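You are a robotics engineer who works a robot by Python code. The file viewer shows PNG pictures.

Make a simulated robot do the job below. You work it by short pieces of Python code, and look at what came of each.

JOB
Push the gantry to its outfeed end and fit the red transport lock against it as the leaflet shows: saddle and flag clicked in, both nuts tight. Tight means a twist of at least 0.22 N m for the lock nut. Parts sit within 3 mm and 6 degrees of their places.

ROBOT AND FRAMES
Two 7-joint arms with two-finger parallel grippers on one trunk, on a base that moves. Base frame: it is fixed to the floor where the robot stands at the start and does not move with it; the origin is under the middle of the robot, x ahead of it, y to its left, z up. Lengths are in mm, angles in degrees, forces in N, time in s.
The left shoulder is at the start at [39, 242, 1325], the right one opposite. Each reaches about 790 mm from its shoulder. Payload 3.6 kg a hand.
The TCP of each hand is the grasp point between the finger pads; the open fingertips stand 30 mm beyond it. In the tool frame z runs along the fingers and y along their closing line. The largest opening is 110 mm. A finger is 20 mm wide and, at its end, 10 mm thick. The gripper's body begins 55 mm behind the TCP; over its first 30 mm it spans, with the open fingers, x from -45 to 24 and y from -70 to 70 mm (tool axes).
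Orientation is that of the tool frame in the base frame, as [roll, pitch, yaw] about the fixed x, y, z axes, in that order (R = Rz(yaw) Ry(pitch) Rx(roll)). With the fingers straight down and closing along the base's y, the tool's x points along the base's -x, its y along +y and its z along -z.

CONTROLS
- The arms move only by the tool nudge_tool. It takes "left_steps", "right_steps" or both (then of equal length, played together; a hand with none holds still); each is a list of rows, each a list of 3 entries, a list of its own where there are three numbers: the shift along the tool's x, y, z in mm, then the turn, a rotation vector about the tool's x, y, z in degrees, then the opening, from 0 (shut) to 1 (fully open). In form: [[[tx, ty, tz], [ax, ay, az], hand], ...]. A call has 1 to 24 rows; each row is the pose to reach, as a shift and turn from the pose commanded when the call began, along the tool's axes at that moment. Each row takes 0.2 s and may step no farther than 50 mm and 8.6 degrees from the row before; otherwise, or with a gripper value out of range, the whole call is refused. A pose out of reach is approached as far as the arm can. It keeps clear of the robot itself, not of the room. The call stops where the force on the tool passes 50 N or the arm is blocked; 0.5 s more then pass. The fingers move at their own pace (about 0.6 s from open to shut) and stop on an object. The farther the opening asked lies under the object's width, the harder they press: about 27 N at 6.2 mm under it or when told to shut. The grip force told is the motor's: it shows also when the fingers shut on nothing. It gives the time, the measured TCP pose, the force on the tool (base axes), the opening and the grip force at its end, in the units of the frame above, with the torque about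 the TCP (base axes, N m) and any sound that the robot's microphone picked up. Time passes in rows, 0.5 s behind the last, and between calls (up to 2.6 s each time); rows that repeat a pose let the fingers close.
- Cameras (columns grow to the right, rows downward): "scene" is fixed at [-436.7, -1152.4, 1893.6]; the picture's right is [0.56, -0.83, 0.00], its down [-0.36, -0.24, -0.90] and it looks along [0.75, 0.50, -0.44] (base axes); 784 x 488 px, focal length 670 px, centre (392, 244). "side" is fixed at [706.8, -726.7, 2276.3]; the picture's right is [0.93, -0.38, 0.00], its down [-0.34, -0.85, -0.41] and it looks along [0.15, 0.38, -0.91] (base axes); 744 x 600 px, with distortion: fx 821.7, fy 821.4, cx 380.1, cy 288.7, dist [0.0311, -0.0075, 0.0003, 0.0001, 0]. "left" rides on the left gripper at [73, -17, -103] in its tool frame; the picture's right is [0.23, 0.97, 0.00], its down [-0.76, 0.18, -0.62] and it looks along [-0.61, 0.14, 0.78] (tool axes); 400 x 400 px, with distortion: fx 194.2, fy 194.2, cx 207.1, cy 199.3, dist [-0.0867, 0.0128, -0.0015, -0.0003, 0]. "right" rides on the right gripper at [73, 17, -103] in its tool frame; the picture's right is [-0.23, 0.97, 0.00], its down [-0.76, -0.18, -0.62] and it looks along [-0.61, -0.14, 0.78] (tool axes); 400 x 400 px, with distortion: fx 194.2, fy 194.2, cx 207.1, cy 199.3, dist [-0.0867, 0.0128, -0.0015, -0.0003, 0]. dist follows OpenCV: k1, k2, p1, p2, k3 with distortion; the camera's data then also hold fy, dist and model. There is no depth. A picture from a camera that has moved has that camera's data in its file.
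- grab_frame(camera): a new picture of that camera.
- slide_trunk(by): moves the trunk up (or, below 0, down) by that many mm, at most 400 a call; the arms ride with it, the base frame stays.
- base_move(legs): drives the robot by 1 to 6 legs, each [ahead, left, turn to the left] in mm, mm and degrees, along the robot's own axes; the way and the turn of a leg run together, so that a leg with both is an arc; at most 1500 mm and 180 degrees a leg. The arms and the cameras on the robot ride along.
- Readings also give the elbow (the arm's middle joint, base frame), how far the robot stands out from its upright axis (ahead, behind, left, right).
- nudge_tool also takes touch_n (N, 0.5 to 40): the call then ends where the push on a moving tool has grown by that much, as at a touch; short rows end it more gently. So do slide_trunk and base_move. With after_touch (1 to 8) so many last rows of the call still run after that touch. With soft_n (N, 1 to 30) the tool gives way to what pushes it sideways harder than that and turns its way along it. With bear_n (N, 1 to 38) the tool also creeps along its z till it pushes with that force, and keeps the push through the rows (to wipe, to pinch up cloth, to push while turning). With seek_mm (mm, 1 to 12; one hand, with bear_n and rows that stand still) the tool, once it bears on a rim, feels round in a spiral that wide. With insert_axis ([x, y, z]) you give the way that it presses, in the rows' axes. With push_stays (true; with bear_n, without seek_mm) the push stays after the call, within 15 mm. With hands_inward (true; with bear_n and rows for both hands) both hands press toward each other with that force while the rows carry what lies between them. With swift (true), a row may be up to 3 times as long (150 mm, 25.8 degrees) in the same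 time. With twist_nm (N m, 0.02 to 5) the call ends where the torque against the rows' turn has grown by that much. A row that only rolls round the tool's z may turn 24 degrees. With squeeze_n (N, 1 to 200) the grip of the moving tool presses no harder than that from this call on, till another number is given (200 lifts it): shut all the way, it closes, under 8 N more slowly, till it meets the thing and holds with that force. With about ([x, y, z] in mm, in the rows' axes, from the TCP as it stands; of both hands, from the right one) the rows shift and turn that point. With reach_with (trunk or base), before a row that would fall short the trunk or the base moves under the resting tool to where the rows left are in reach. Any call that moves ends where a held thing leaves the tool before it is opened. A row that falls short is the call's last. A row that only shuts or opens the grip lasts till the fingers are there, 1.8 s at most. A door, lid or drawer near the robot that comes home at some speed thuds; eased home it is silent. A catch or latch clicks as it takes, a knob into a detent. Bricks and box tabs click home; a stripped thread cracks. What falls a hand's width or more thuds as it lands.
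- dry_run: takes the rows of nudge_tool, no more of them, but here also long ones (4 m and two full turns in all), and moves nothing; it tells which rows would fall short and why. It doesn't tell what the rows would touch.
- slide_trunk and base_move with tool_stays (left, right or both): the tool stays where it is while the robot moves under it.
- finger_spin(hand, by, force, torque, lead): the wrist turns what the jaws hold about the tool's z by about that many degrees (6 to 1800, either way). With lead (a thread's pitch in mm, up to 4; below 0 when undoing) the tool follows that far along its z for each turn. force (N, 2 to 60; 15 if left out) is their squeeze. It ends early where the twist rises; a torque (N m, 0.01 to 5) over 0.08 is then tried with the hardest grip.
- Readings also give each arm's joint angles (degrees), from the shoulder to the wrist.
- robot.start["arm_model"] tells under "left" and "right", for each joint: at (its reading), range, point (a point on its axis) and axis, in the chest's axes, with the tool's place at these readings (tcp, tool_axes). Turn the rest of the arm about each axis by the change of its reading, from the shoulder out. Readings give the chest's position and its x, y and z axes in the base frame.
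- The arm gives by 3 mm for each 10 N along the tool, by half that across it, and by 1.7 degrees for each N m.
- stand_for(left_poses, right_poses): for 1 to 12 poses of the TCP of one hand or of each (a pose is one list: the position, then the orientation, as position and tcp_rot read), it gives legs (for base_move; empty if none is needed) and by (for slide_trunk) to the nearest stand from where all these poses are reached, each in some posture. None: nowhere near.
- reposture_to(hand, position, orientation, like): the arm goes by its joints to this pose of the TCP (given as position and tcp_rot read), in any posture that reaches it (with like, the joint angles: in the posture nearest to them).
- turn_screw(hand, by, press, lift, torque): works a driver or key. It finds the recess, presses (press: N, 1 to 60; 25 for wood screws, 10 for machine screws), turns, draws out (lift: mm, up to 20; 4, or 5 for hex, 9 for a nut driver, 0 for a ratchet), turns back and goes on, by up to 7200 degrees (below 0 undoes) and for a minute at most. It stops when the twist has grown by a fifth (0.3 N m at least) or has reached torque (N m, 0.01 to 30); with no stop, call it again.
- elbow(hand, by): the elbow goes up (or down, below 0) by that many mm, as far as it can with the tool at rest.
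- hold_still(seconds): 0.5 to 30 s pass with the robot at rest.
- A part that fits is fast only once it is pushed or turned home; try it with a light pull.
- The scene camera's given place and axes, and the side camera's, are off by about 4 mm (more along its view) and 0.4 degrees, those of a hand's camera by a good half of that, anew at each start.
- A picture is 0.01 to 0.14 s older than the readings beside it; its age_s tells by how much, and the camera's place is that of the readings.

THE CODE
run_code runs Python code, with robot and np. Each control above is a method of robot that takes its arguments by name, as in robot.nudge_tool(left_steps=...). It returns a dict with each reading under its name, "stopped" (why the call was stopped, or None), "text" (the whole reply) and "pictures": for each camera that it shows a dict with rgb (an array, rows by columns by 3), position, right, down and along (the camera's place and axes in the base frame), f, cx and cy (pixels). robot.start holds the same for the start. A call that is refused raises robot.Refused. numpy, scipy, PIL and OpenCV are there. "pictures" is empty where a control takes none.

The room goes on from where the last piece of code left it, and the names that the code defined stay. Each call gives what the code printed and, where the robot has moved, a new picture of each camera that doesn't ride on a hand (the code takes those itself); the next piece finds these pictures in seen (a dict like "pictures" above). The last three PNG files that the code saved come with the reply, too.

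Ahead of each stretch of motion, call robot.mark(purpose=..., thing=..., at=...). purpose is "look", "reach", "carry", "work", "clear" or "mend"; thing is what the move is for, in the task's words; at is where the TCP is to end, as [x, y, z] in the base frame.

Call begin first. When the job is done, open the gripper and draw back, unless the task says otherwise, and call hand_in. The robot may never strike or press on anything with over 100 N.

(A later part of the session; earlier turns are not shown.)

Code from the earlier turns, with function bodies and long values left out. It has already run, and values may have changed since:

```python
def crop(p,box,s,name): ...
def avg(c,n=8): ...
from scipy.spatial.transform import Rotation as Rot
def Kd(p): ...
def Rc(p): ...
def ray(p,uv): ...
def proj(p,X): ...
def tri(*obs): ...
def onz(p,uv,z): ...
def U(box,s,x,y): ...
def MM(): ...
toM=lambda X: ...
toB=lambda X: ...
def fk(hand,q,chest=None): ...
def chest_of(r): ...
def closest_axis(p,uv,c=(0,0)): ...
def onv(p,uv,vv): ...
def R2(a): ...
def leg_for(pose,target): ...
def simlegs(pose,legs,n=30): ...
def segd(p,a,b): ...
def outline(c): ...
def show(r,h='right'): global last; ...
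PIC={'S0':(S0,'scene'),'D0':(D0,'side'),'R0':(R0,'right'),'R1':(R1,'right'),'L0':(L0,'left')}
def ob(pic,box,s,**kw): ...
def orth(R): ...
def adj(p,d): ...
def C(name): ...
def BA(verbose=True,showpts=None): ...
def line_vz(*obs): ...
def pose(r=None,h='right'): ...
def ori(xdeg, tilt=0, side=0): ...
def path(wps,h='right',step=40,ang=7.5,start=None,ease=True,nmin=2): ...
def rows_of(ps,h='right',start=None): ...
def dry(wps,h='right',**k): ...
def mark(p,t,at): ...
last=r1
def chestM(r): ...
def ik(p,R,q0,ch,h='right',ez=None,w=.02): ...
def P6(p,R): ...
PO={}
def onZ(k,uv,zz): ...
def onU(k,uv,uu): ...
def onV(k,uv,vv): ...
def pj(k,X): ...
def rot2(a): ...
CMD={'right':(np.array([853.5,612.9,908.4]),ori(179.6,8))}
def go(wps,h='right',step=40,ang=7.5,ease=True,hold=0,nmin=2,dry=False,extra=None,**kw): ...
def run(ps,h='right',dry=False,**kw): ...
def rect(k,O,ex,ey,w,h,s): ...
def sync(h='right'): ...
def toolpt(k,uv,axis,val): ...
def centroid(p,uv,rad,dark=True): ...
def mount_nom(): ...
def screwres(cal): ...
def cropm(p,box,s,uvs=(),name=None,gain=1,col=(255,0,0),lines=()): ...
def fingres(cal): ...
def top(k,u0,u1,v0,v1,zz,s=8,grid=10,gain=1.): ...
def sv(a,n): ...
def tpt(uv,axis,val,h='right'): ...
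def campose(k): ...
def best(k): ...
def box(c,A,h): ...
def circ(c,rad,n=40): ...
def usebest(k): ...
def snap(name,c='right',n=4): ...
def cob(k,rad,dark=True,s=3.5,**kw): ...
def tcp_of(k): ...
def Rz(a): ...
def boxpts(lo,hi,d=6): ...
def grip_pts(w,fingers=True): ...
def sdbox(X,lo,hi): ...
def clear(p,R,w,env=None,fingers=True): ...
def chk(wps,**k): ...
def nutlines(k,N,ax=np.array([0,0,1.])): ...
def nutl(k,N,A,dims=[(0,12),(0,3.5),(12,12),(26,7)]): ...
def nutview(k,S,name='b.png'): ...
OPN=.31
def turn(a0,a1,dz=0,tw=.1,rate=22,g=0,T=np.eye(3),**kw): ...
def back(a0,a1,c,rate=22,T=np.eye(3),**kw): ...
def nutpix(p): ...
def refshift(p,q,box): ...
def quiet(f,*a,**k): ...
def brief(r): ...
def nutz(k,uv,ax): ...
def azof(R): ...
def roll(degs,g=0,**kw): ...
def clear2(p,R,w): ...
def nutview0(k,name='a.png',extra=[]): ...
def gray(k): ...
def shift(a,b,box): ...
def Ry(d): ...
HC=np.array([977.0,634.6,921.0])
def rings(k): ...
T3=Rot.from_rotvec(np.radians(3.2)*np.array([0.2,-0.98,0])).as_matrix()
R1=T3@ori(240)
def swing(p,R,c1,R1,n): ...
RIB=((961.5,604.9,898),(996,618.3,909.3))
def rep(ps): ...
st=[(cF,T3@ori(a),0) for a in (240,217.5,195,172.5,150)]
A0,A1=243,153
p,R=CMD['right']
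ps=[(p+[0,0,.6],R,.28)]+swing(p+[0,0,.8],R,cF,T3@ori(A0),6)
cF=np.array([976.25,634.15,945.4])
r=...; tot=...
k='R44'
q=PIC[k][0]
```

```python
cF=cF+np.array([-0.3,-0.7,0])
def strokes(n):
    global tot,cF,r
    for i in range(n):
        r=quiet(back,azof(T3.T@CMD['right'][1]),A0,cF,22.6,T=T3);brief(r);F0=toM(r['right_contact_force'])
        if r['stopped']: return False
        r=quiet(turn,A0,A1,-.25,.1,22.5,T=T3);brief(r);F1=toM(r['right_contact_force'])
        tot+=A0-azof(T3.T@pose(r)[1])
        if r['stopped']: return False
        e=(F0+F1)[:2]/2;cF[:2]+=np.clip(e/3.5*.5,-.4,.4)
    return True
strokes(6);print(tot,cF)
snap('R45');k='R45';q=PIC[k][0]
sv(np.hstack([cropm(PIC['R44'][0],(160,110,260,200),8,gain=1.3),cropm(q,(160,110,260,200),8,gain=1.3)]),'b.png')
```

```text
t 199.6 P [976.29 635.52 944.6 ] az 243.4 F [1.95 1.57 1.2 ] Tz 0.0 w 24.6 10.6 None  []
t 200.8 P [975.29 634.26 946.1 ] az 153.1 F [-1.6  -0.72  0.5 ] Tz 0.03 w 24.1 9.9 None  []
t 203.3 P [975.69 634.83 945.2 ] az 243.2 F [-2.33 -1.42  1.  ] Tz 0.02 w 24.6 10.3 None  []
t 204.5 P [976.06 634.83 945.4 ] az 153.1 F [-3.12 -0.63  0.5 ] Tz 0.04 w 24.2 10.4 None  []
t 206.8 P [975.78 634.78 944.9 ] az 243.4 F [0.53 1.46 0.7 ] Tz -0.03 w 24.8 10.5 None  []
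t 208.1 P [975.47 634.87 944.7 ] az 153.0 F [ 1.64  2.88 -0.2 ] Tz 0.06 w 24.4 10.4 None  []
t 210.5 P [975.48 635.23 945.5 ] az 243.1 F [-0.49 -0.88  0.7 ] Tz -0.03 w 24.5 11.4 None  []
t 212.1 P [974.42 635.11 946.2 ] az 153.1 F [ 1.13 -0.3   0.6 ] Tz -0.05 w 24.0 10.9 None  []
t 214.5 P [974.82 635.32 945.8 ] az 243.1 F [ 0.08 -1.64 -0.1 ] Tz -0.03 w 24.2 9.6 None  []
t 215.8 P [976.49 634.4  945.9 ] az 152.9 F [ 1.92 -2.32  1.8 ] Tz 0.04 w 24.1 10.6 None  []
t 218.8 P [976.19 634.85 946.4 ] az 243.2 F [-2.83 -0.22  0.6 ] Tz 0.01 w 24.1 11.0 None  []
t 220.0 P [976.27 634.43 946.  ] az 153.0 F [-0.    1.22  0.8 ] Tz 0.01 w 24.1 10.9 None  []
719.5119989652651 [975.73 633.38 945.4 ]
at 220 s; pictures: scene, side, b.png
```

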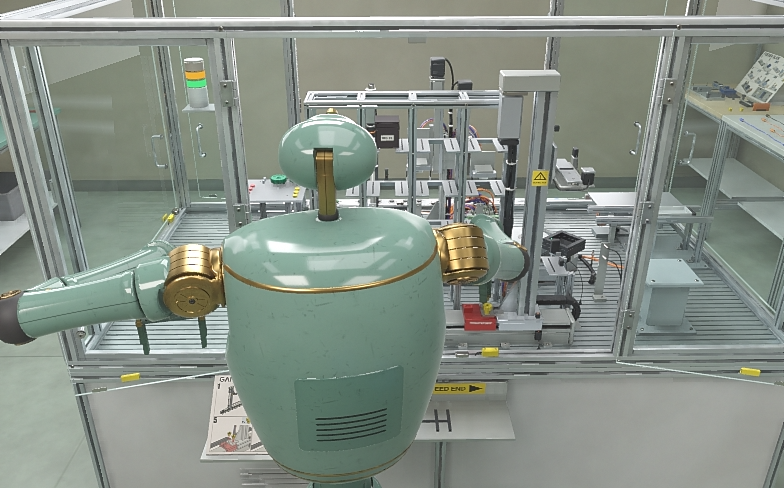

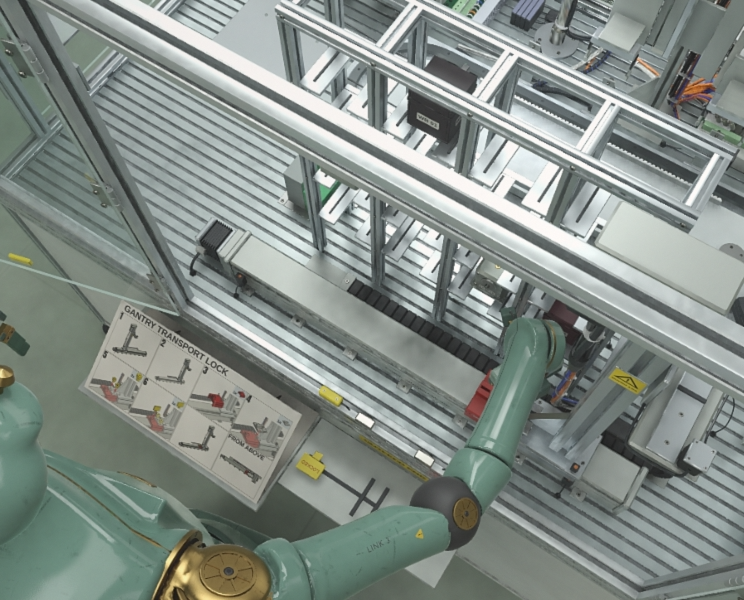

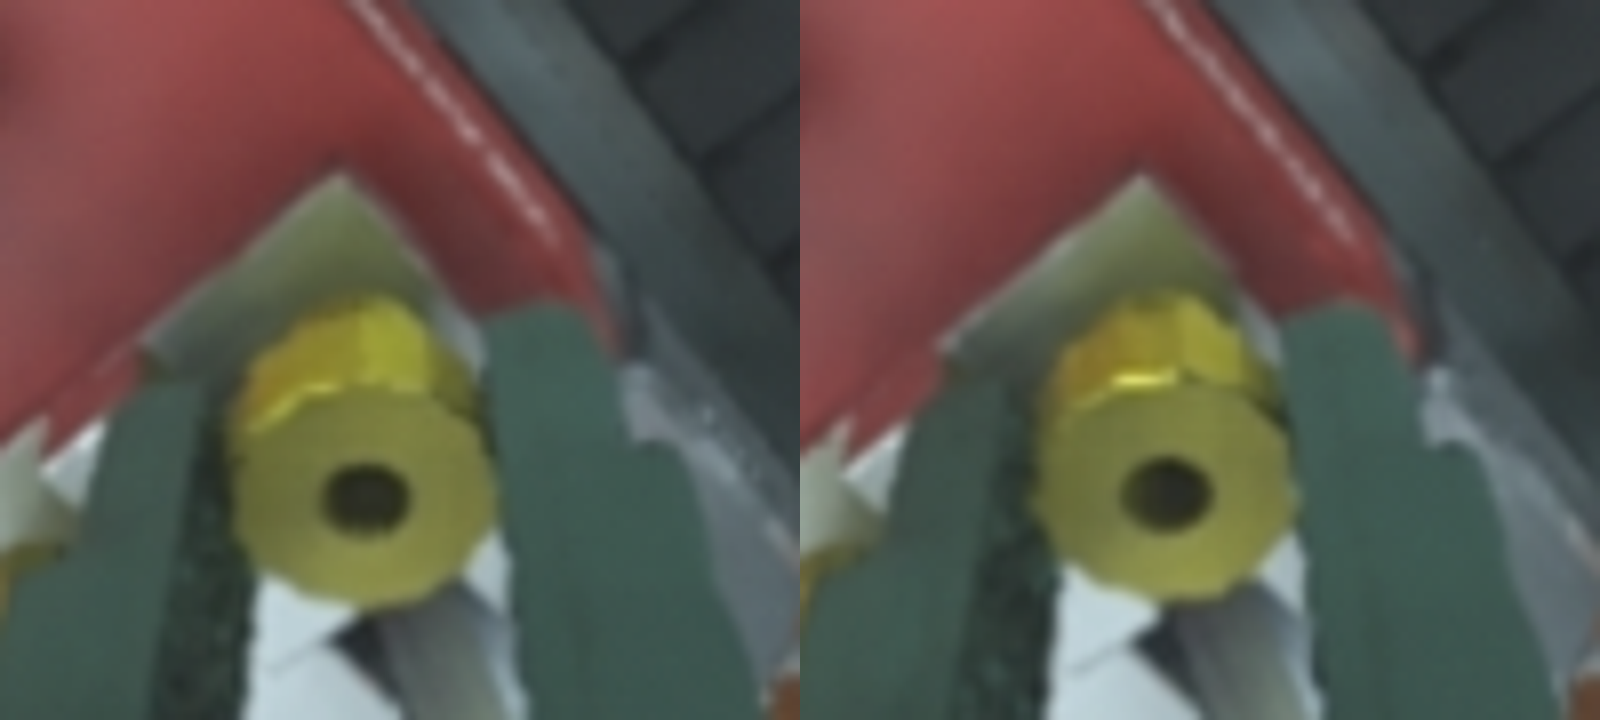

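```python
cF[2]=944.6
ok=strokes(10);print(ok,tot,cF)
snap('R46');k='R46';q=PIC[k][0]
sv(np.hstack([cropm(q,(160,110,260,200),8,gain=1.3),cropm(q,(160,110,260,200),8,gain=1.3,lines=nutl(k,np.array([977.1,634.7,924]),np.array([0,0,1.])),col=(0,255,255))]),'b.png')
```

```text
t 222.1 P [975.22 634.68 944.6 ] az 243.4 F [ 0.15 -0.84  1.2 ] Tz -0.01 w 24.0 10.6 None  []
t 223.5 P [975.27 634.4  944.3 ] az 153.1 F [0.34 0.49 0.4 ] Tz -0.01 w 23.9 9.9 None  []
t 226.2 P [975.25 634.9  945.1 ] az 243.1 F [0.46 2.24 1.1 ] Tz 0.03 w 24.2 10.4 None  []
t 227.6 P [975.29 634.26 945.  ] az 153.1 F [-0.69 -1.34  0.2 ] Tz 0.04 w 23.9 9.5 None  []
t 229.9 P [974.99 634.35 944.6 ] az 243.3 F [-0.88  1.71  0.5 ] Tz 0.0 w 24.1 10.5 None  []
t 231.4 P [975.34 633.98 944.6 ] az 153.0 F [-1.81 -0.32  0.4 ] Tz 0.0 w 23.7 10.9 None  []
t 233.7 P [975.7  633.61 946.5 ] az 243.5 F [-1.34 -1.75  1.1 ] Tz 0.0 w 23.9 10.0 None  []
t 235.2 P [975.99 634.38 945.4 ] az 153.1 F [ 0.82 -0.57 -0.5 ] Tz -0.01 w 23.9 10.1 None  []
t 237.7 P [975.98 635.24 944.6 ] az 243.4 F [-0.18 -0.61 -0.7 ] Tz 0.01 w 23.9 9.4 None  []
t 238.9 P [976.34 635.24 944.7 ] az 153.3 F [-2.6   0.47 -0.1 ] Tz 0.03 w 23.9 10.5 None  []
t 241.2 P [976.12 635.27 945.  ] az 243.3 F [-0.52 -1.1   0.1 ] Tz -0.01 w 23.7 9.4 None  []
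t 242.6 P [975.98 635.24 944.2 ] az 153.2 F [0.27 2.49 0.3 ] Tz 0.08 w 23.9 10.3 None  []
t 245.0 P [974.95 634.99 945.  ] az 243.3 F [0.73 1.93 1.  ] Tz 0.03 w 24.1 10.3 None  []
t 246.3 P [976.24 634.21 945.8 ] az 153.1 F [-0.55 -1.32  0.9 ] Tz 0.01 w 23.7 9.8 None  []
t 248.6 P [975.83 634.5  945.7 ] az 243.3 F [ 0.14 -1.2   0.3 ] Tz 0.02 w 23.9 10.3 None  []
t 250.0 P [975.91 634.44 944.7 ] az 153.2 F [-1.   -1.26  0.  ] Tz 0.01 w 23.7 9.8 None  []
t 252.4 P [976.05 634.47 945.  ] az 243.2 F [-0.35 -0.85  0.1 ] Tz 0.02 w 23.8 10.0 None  []
t 253.4 P [975.99 635.6  944.7 ] az 216.7 F [0.29 1.99 0.6 ] Tz 0.05 w 23.8 10.0 stopped in row 3 (right hand): the torque grew by the amount asked; the commanded pose is now the measured one  []
False 1464.3730827177267 [975.25 633.31 944.6 ]
at 253 s; pictures: scene, side, b.png
```

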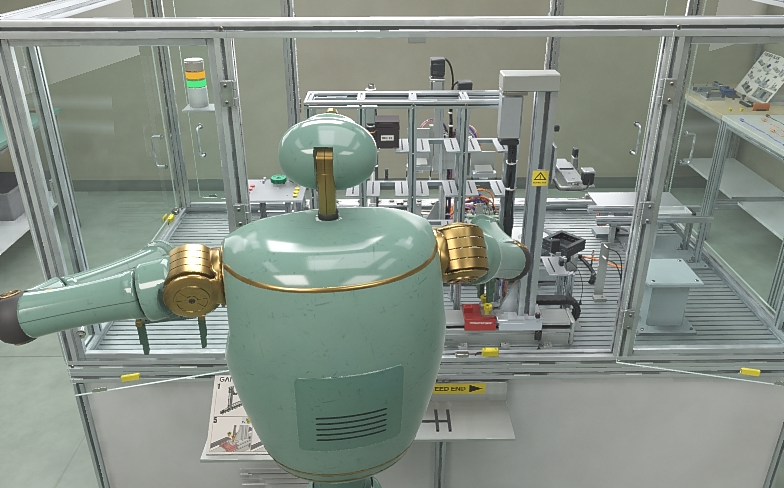

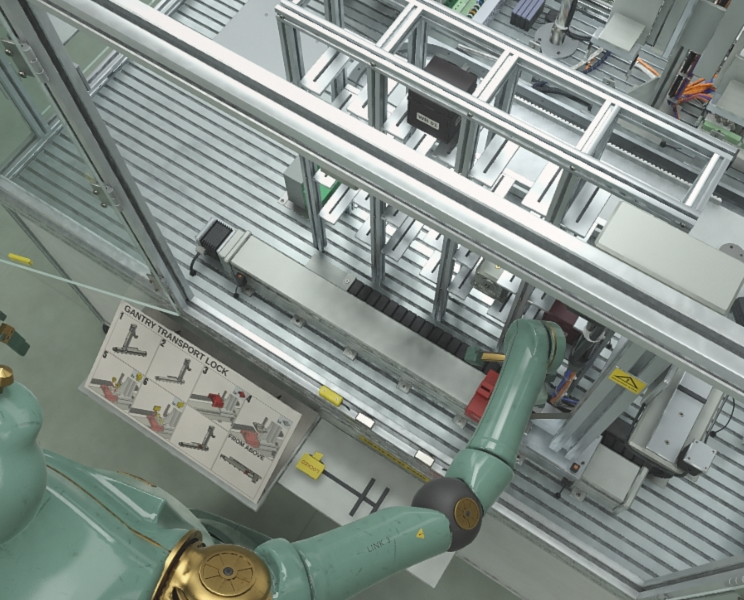

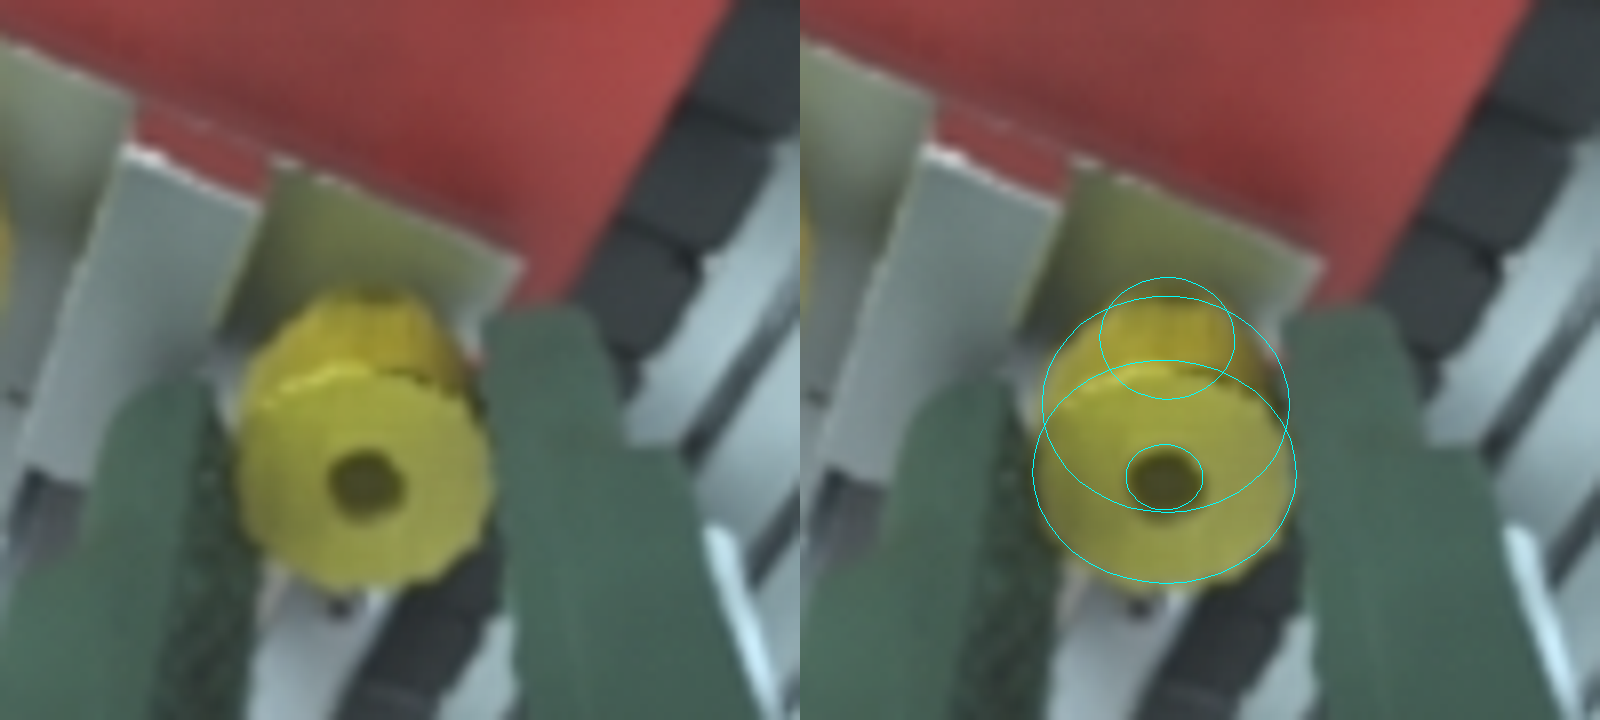

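```python
print(azof(CMD['right'][1]),azof(pose()[1]))
CMD['right']=(PO['R46'][0].copy(),CMD['right'][1])
mark('work','second nut, tightening',CMD['right'][0])
r=quiet(roll,[0,2,4,6,8,10,12,14,14,14],squeeze_n=200);brief(r);print(r['right_moment'])
if r['right_moment'][2]<.27 and not r['stopped']:
    r=quiet(roll,[2,4,6,6,6]);brief(r);print(r['right_moment'])
```

```text
216.5968038472005 216.7
t 255.4 P [976.07 635.55 944.7 ] az 203.2 F [ 0.58 -1.26 -1.3 ] Tz 0.2 w 23.6 26.0 None  []
[0.02, 0.0, 0.2]
t 256.5 P [976.07 635.55 944.6 ] az 197.2 F [ 1.21 -1.94  1.  ] Tz 0.32 w 23.6 25.8 None  []
[0.03, -0.09, 0.32]
at 257 s; pictures: scene, side
```

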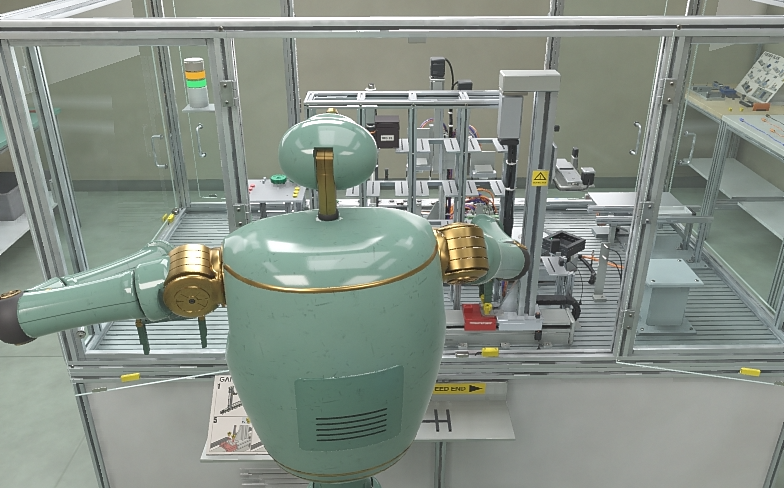

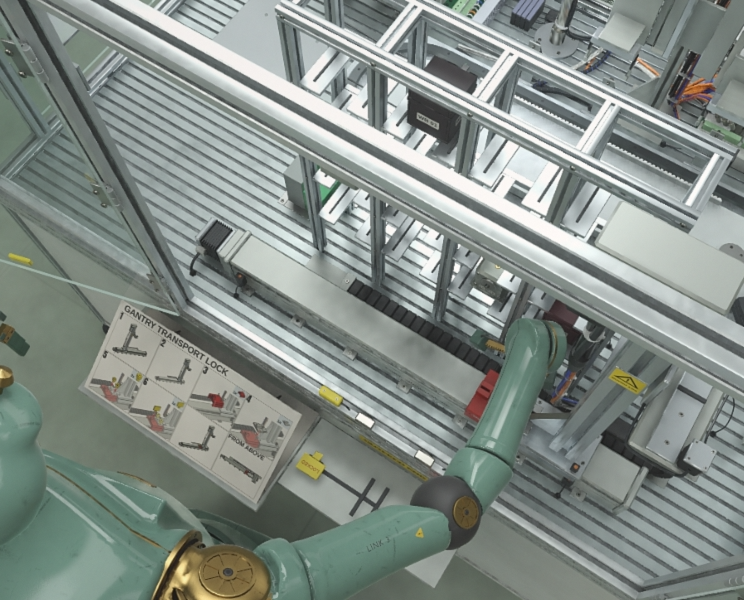

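```python
r=quiet(roll,[1.5,3,3]);brief(r);print(r['right_moment'])
snap('R47');k='R47';q=PIC[k][0]
sv(cropm(q,(0,0,400,400),3),'a.png')
# leaflet again
snap('D51','side')
for kk in PIC:
    if kk[0]=='R' and PO.get(kk) is not None: print(kk,PO[kk][0].round(),round(azof(PO[kk][1])),PO[kk][1][:,2].round(2))
```

```text
t 257.2 P [976.27 635.65 944.7 ] az 194.5 F [-0.51 -1.6  -0.2 ] Tz 0.23 w 23.8 26.6 None  []
[0.0, 0.01, 0.23]
R2 [ 496.  441. 1025.] 200 [ 0.11  0.04 -0.99]
R3 [520. 613. 935.] 180 [ 0.22  0.   -0.98]
R4 [528. 612. 907.] 180 [ 0.14 -0.   -0.99]
R5 [573. 612. 908.] 180 [ 0.12 -0.   -0.99]
R6 [847. 613. 909.] 180 [ 0.12 -0.   -0.99]
R7 [992. 615. 908.] 180 [ 0.1  -0.01 -0.99]
R8 [956. 594. 963.] 180 [ 0.07  0.   -1.  ]
R9 [940. 372. 846.] 180 [ 0.  0. -1.]
R10 [941. 389. 773.] 181 [-0.    0.08 -1.  ]
R11 [940. 390. 739.] 180 [-0.01  0.   -1.  ]
R12 [956. 614. 933.] 180 [-0. -0. -1.]
R13 [958. 611. 895.] 180 [-0. -0. -1.]
R14 [958. 611. 895.] 180 [-0. -0. -1.]
R15 [958. 611. 890.] 180 [-0.01 -0.   -1.  ]
R16 [959. 605. 960.] 180 [-0.01 -0.   -1.  ]
R17 [837. 388. 831.] 96 [ 0.   -0.04 -1.  ]
R18 [833. 422. 746.] 95 [-0.   -0.01 -1.  ]
R19 [972. 611. 967.] 180 [ 0. -0. -1.]
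R20 [974. 611. 931.] 181 [ 0.01 -0.01 -1.  ]
R21 [973. 611. 931.] 181 [ 0.01 -0.   -1.  ]
R22 [967. 604. 974.] 181 [ 0.02 -0.   -1.  ]
R23 [765. 405. 786.] 270 [-0.01  0.2  -0.98]
R24 [761. 419. 744.] 270 [-0.01  0.2  -0.98]
R24b [761. 419. 744.] 270 [-0.01  0.2  -0.98]
R25 [782. 413. 776.] 270 [-0.    0.24 -0.97]
R26 [826. 425. 738.] 270 [-0.    0.29 -0.96]
R27 [825. 424. 739.] 270 [ 0.    0.29 -0.96]
R28 [971. 584. 966.] 225 [ 0.21  0.21 -0.96]
R29 [972. 581. 955.] 225 [ 0.21  0.21 -0.96]
R30 [971. 588. 943.] 170 [ 0.29 -0.06 -0.96]
R31 [978. 587. 942.] 305 [-0. -0. -1.]
R32 [976. 588. 943.] 155 [-0.  0. -1.]
R33 [974. 583. 941.] 235 [-0.   -0.01 -1.  ]
R34 [976. 588. 945.] 291 [ 0.  0. -1.]
R35 [728. 405. 757.] 302 [-0.28  0.43 -0.86]
R36 [720. 418. 736.] 302 [-0.28  0.43 -0.86]
R37 [718. 417. 736.] 302 [-0.28  0.43 -0.86]
R38 [973. 623. 963.] 255 [ 0.13  0.5  -0.86]
R39 [973. 620. 952.] 255 [ 0.13  0.5  -0.86]
R40 [974. 622. 952.] 255 [ 0.13  0.49 -0.86]
R41 [973. 622. 949.] 251 [ 0.17  0.48 -0.86]
R42 [972. 621. 940.] 251 [ 0.17  0.48 -0.86]
R43 [976. 635. 944.] 243 [ 0.06  0.01 -1.  ]
R44 [976. 634. 945.] 153 [ 0.06  0.   -1.  ]
R45 [977. 635. 945.] 153 [ 0.06  0.01 -1.  ]
R46 [977. 635. 945.] 217 [ 0.05  0.01 -1.  ]
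R47 [976. 635. 945.] 194 [ 0.05  0.   -1.  ]
at 257 s; pictures: scene, side, a.png
```

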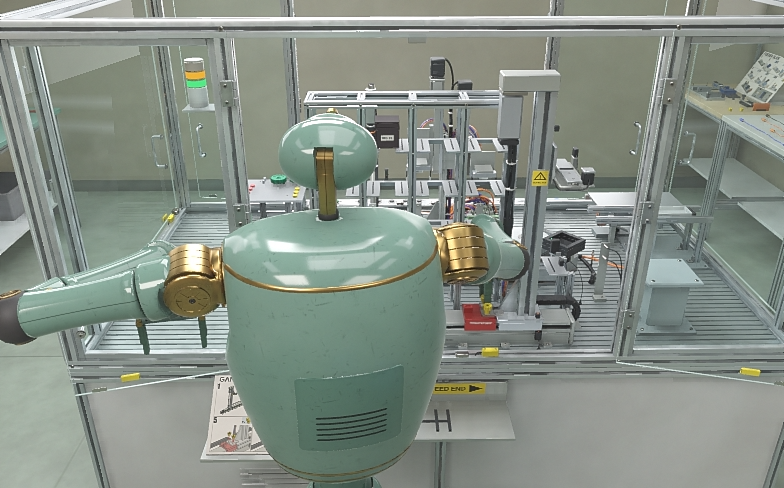

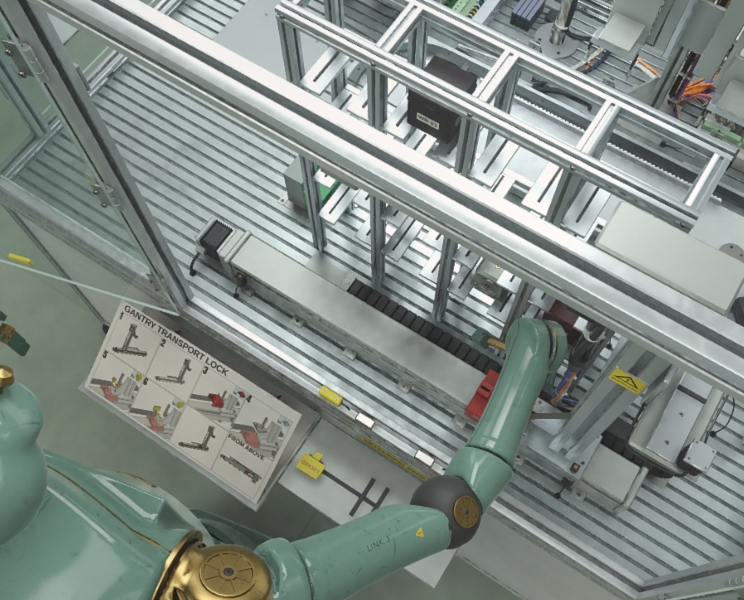

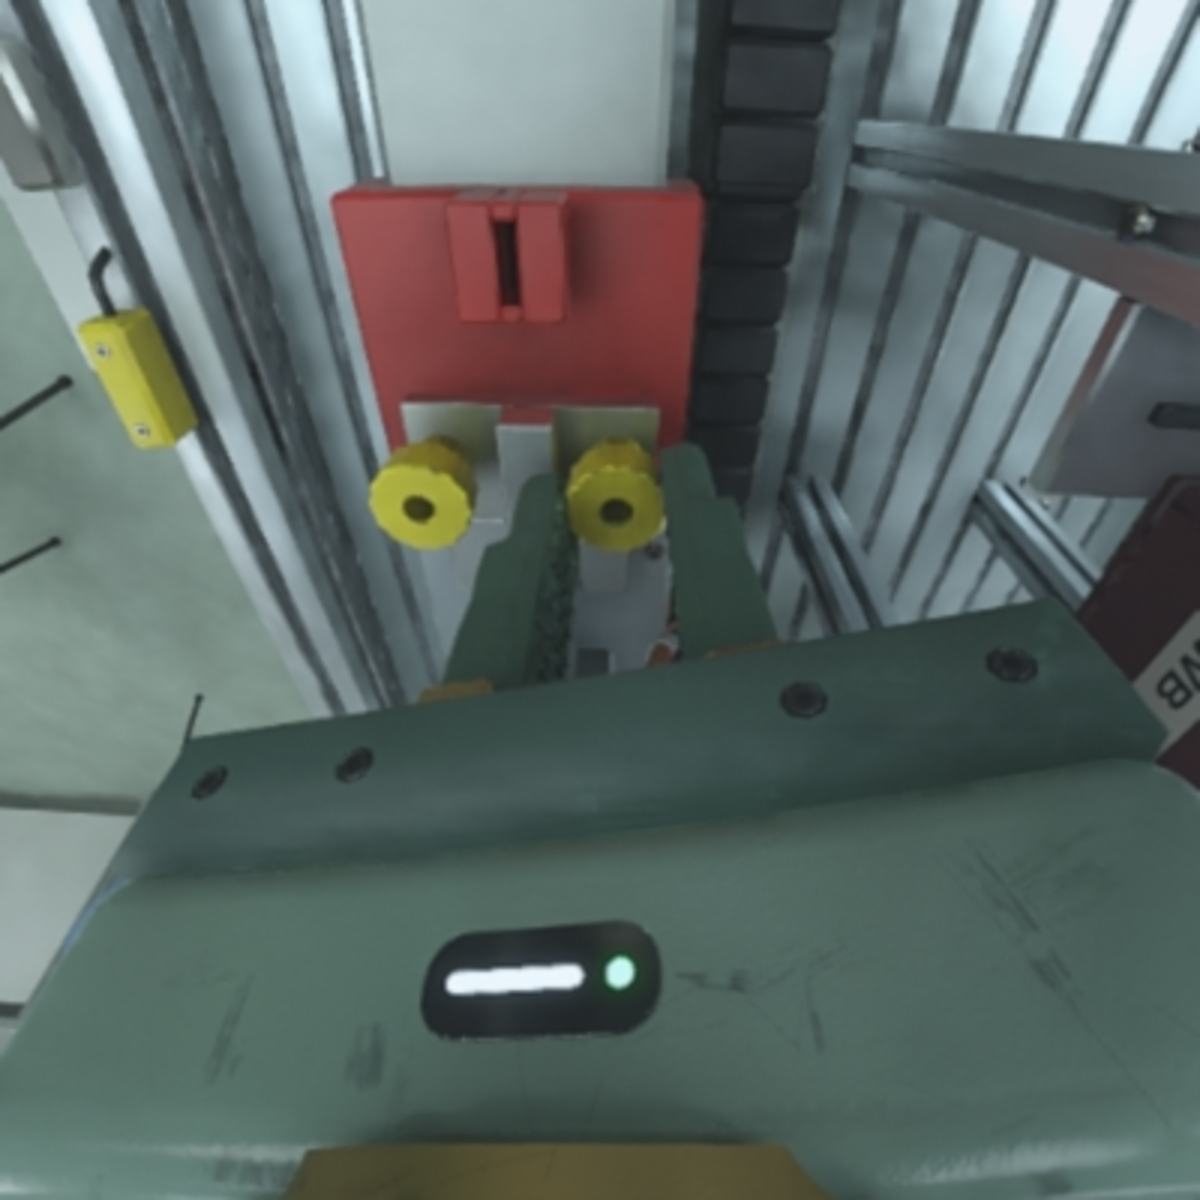

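```python
ms=[]
for i in range(20):
    g=robot.grab_frame(camera='right')
    if 'right_moment' not in g: print(g.keys());break
    ms.append(g['right_moment']+g['right_contact_force'])
ms=np.array(ms);print(ms[:6],ms.mean(0) if len(ms) else '',ms.std(0) if len(ms) else '')
```

```text
dict_keys(['stopped', 'text', 'taken', 'pictures'])
[]
at 257 s; pictures: none, as the robot has not moved
```

```python
ms=[]
for i in range(4):
    r=robot.hold_still(seconds=.5);ms.append(r['right_moment']);print(r['clock'],r['right_moment'],r['right_contact_force'],r['right_gripper_width'])
print(np.mean(ms,0));print(r['text'][-900:])
```

```text
257.7 [-0.01, 0.1, 0.12] [-2.2, -1.3, -0.4] 23.8
258.2 [0.05, -0.05, 0.13] [-1.6, -1.5, 0.0] 23.8
258.7 [0.08, -0.05, 0.08] [-1.2, -2.2, -0.7] 23.8
259.2 [-0.03, 0.11, 0.12] [-0.7, -1.5, 0.0] 23.8
[0.02 0.03 0.11]
7]
left_tcp_rot: [180.0, 0.0, -133.3]
left_contact_force: [0.3, 0.5, 0.2]
left_mean force: [0.35, 0.33, -0.11]
left_moment: [-0.02, 0.01, 0.01]
left_gripper_width: 110.1
left_gripper_force: 0.2
left_joint angles: [14.8, 80.1, -23.9, 143.2, 110.5, -110.5, 92.0]
left_elbow: [20.7, -50.1, 1272.0]
right_position: [1079.9, -437.0, 944.7]
right_tcp_rot: [-179.5, 2.7, 139.0]
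right_contact_force: [-0.7, -1.5, 0.0]
right_mean force: [-1.45, -1.08, 0.16]
right_moment: [-0.03, 0.11, 0.12]
right_gripper_width: 23.8
right_gripper_force: 26.3
right_joint angles: [53.9, 41.7, -44.0, 47.1, 85.7, -99.7, 114.4]
right_elbow: [847.1, -605.8, 1187.2]
trunk travel left (down, up): [-440.0, 323.0]
robot x, y, heading: [364.9, -480.2, 46.3]
stands out: [581.0, 315.0, 617.0, 536.0]
chest position: [377.5, -469.3, 1327.4]
chest axes: [[0.6856, 0.7262, -0.0516], [-0.7271, 0.6865, 0.0001], [0.0355, 0.0374, 0.9987]]
at 259 s; pictures: scene, side
```

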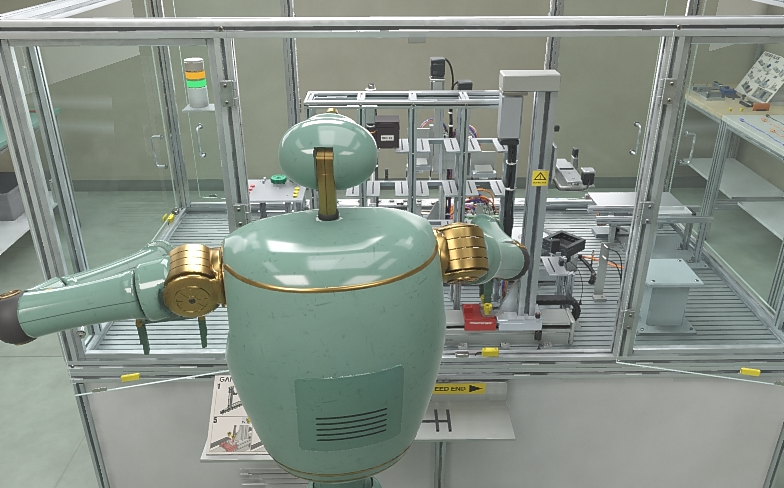

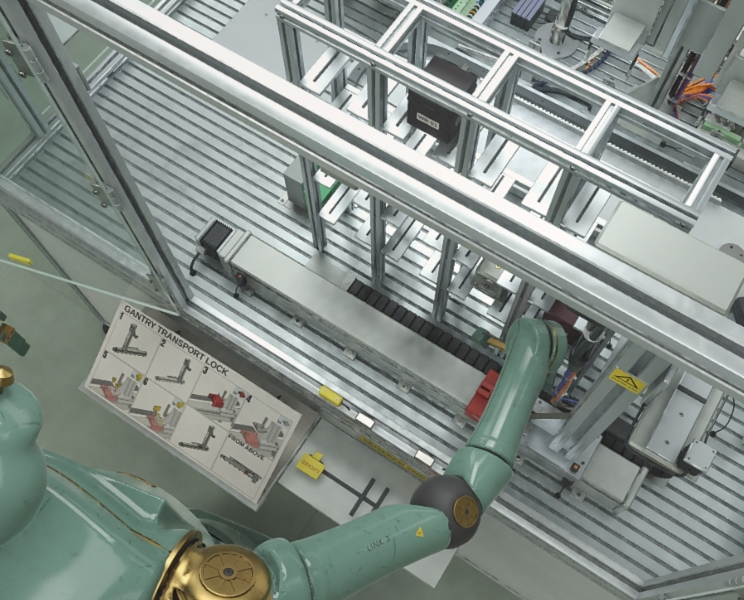

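```python
last=r
r=quiet(roll,[3,6,9,12,15,18,21,24,27],twist_nm=.17);brief(r);print(r['right_moment'])
snap('R48');
sv(np.hstack([cropm(PIC[k][0],(180,140,230,190),12,gain=1.3) for k in ('R46','R47','R48')]),'b.png')
```

```text
t 262.0 P [975.87 635.44 944.5 ] az 169.0 F [ 0.03 -1.    0.4 ] Tz -0.08 w 23.5 25.7 stopped in row 9 (right hand): the torque grew by the amount asked; the commanded pose is now the measured one  []
[0.0, 0.14, -0.08]
at 262 s; pictures: scene, side, b.png
```

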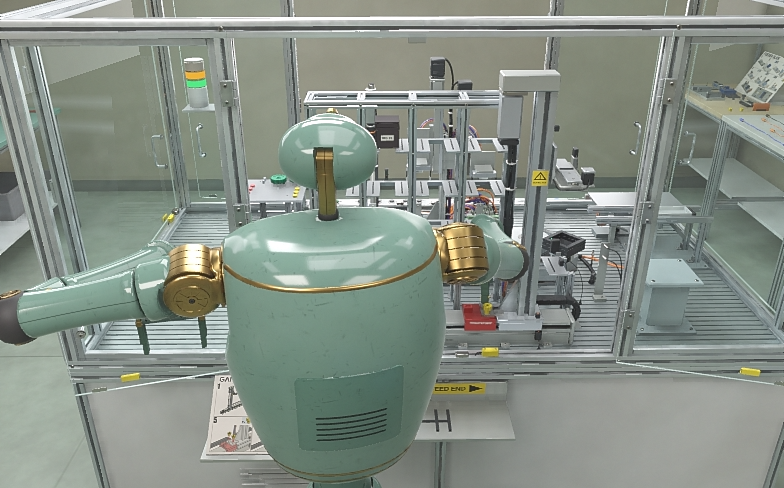

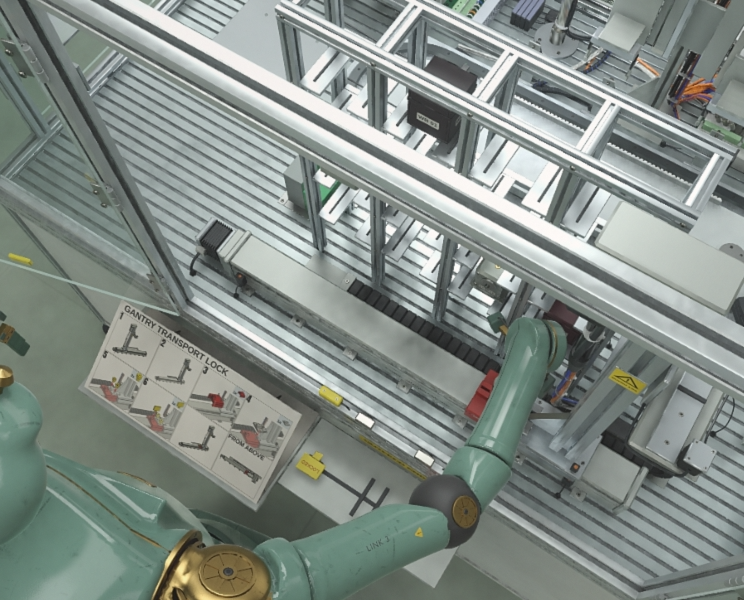

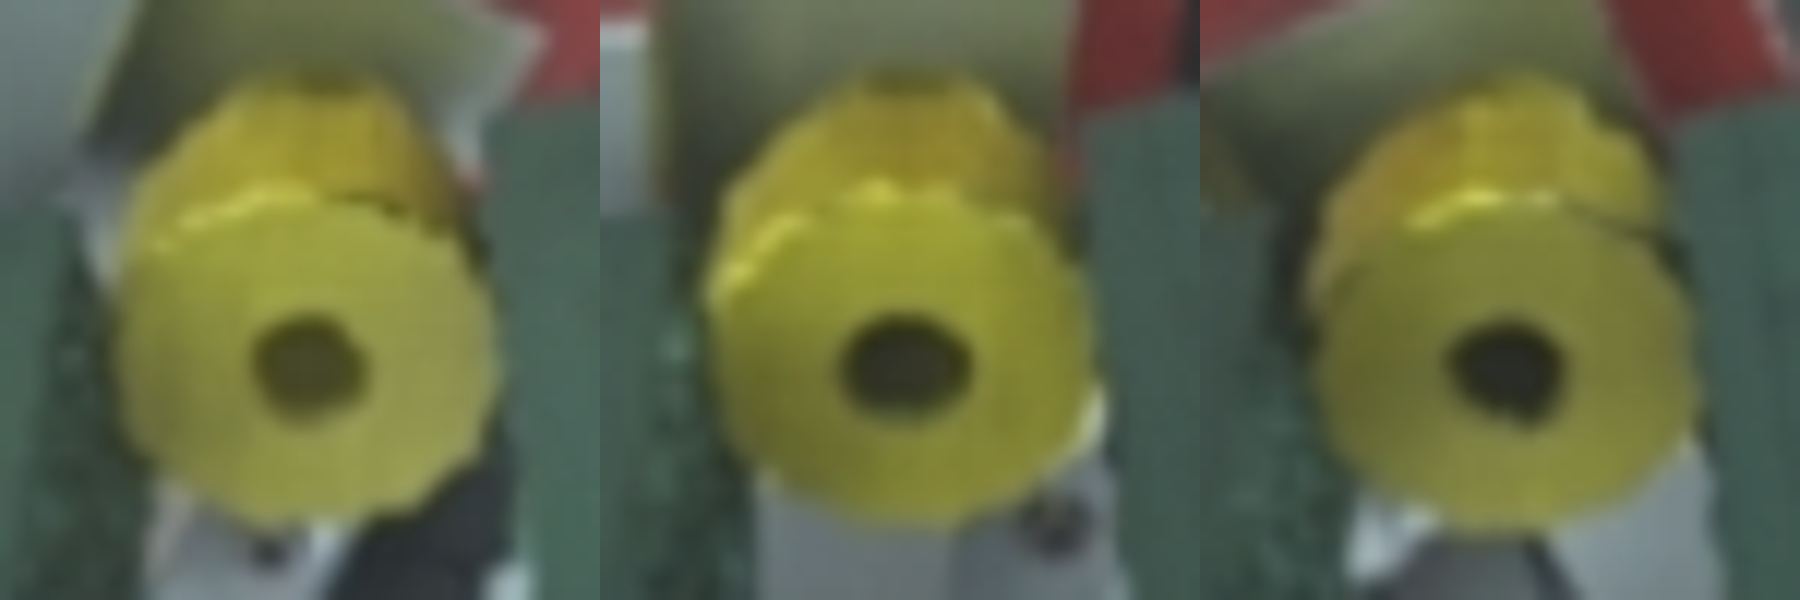

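```python
e2=np.array([0,416-255,819-700.]);e2/=np.linalg.norm(e2)
o=np.array([245,416,819.])
a=rect('D51',o,(1,0,0),-e2,425,202,4);sv(np.clip(a,0,255).astype(np.uint8),'a.png')
sv(np.hstack([cropm(PIC[k][0],(0,0,400,400),1.6) for k in ('R0','R1','L0')]),'b.png')
sv(np.vstack([np.hstack([cropm(PIC[k][0],(0,0,400,260),2.4) for k in ks]) for ks in (('R23','R24'),('R35','R36'))]),'c.png')
```

```text
at 262 s; pictures: a.png, b.png, c.png
```

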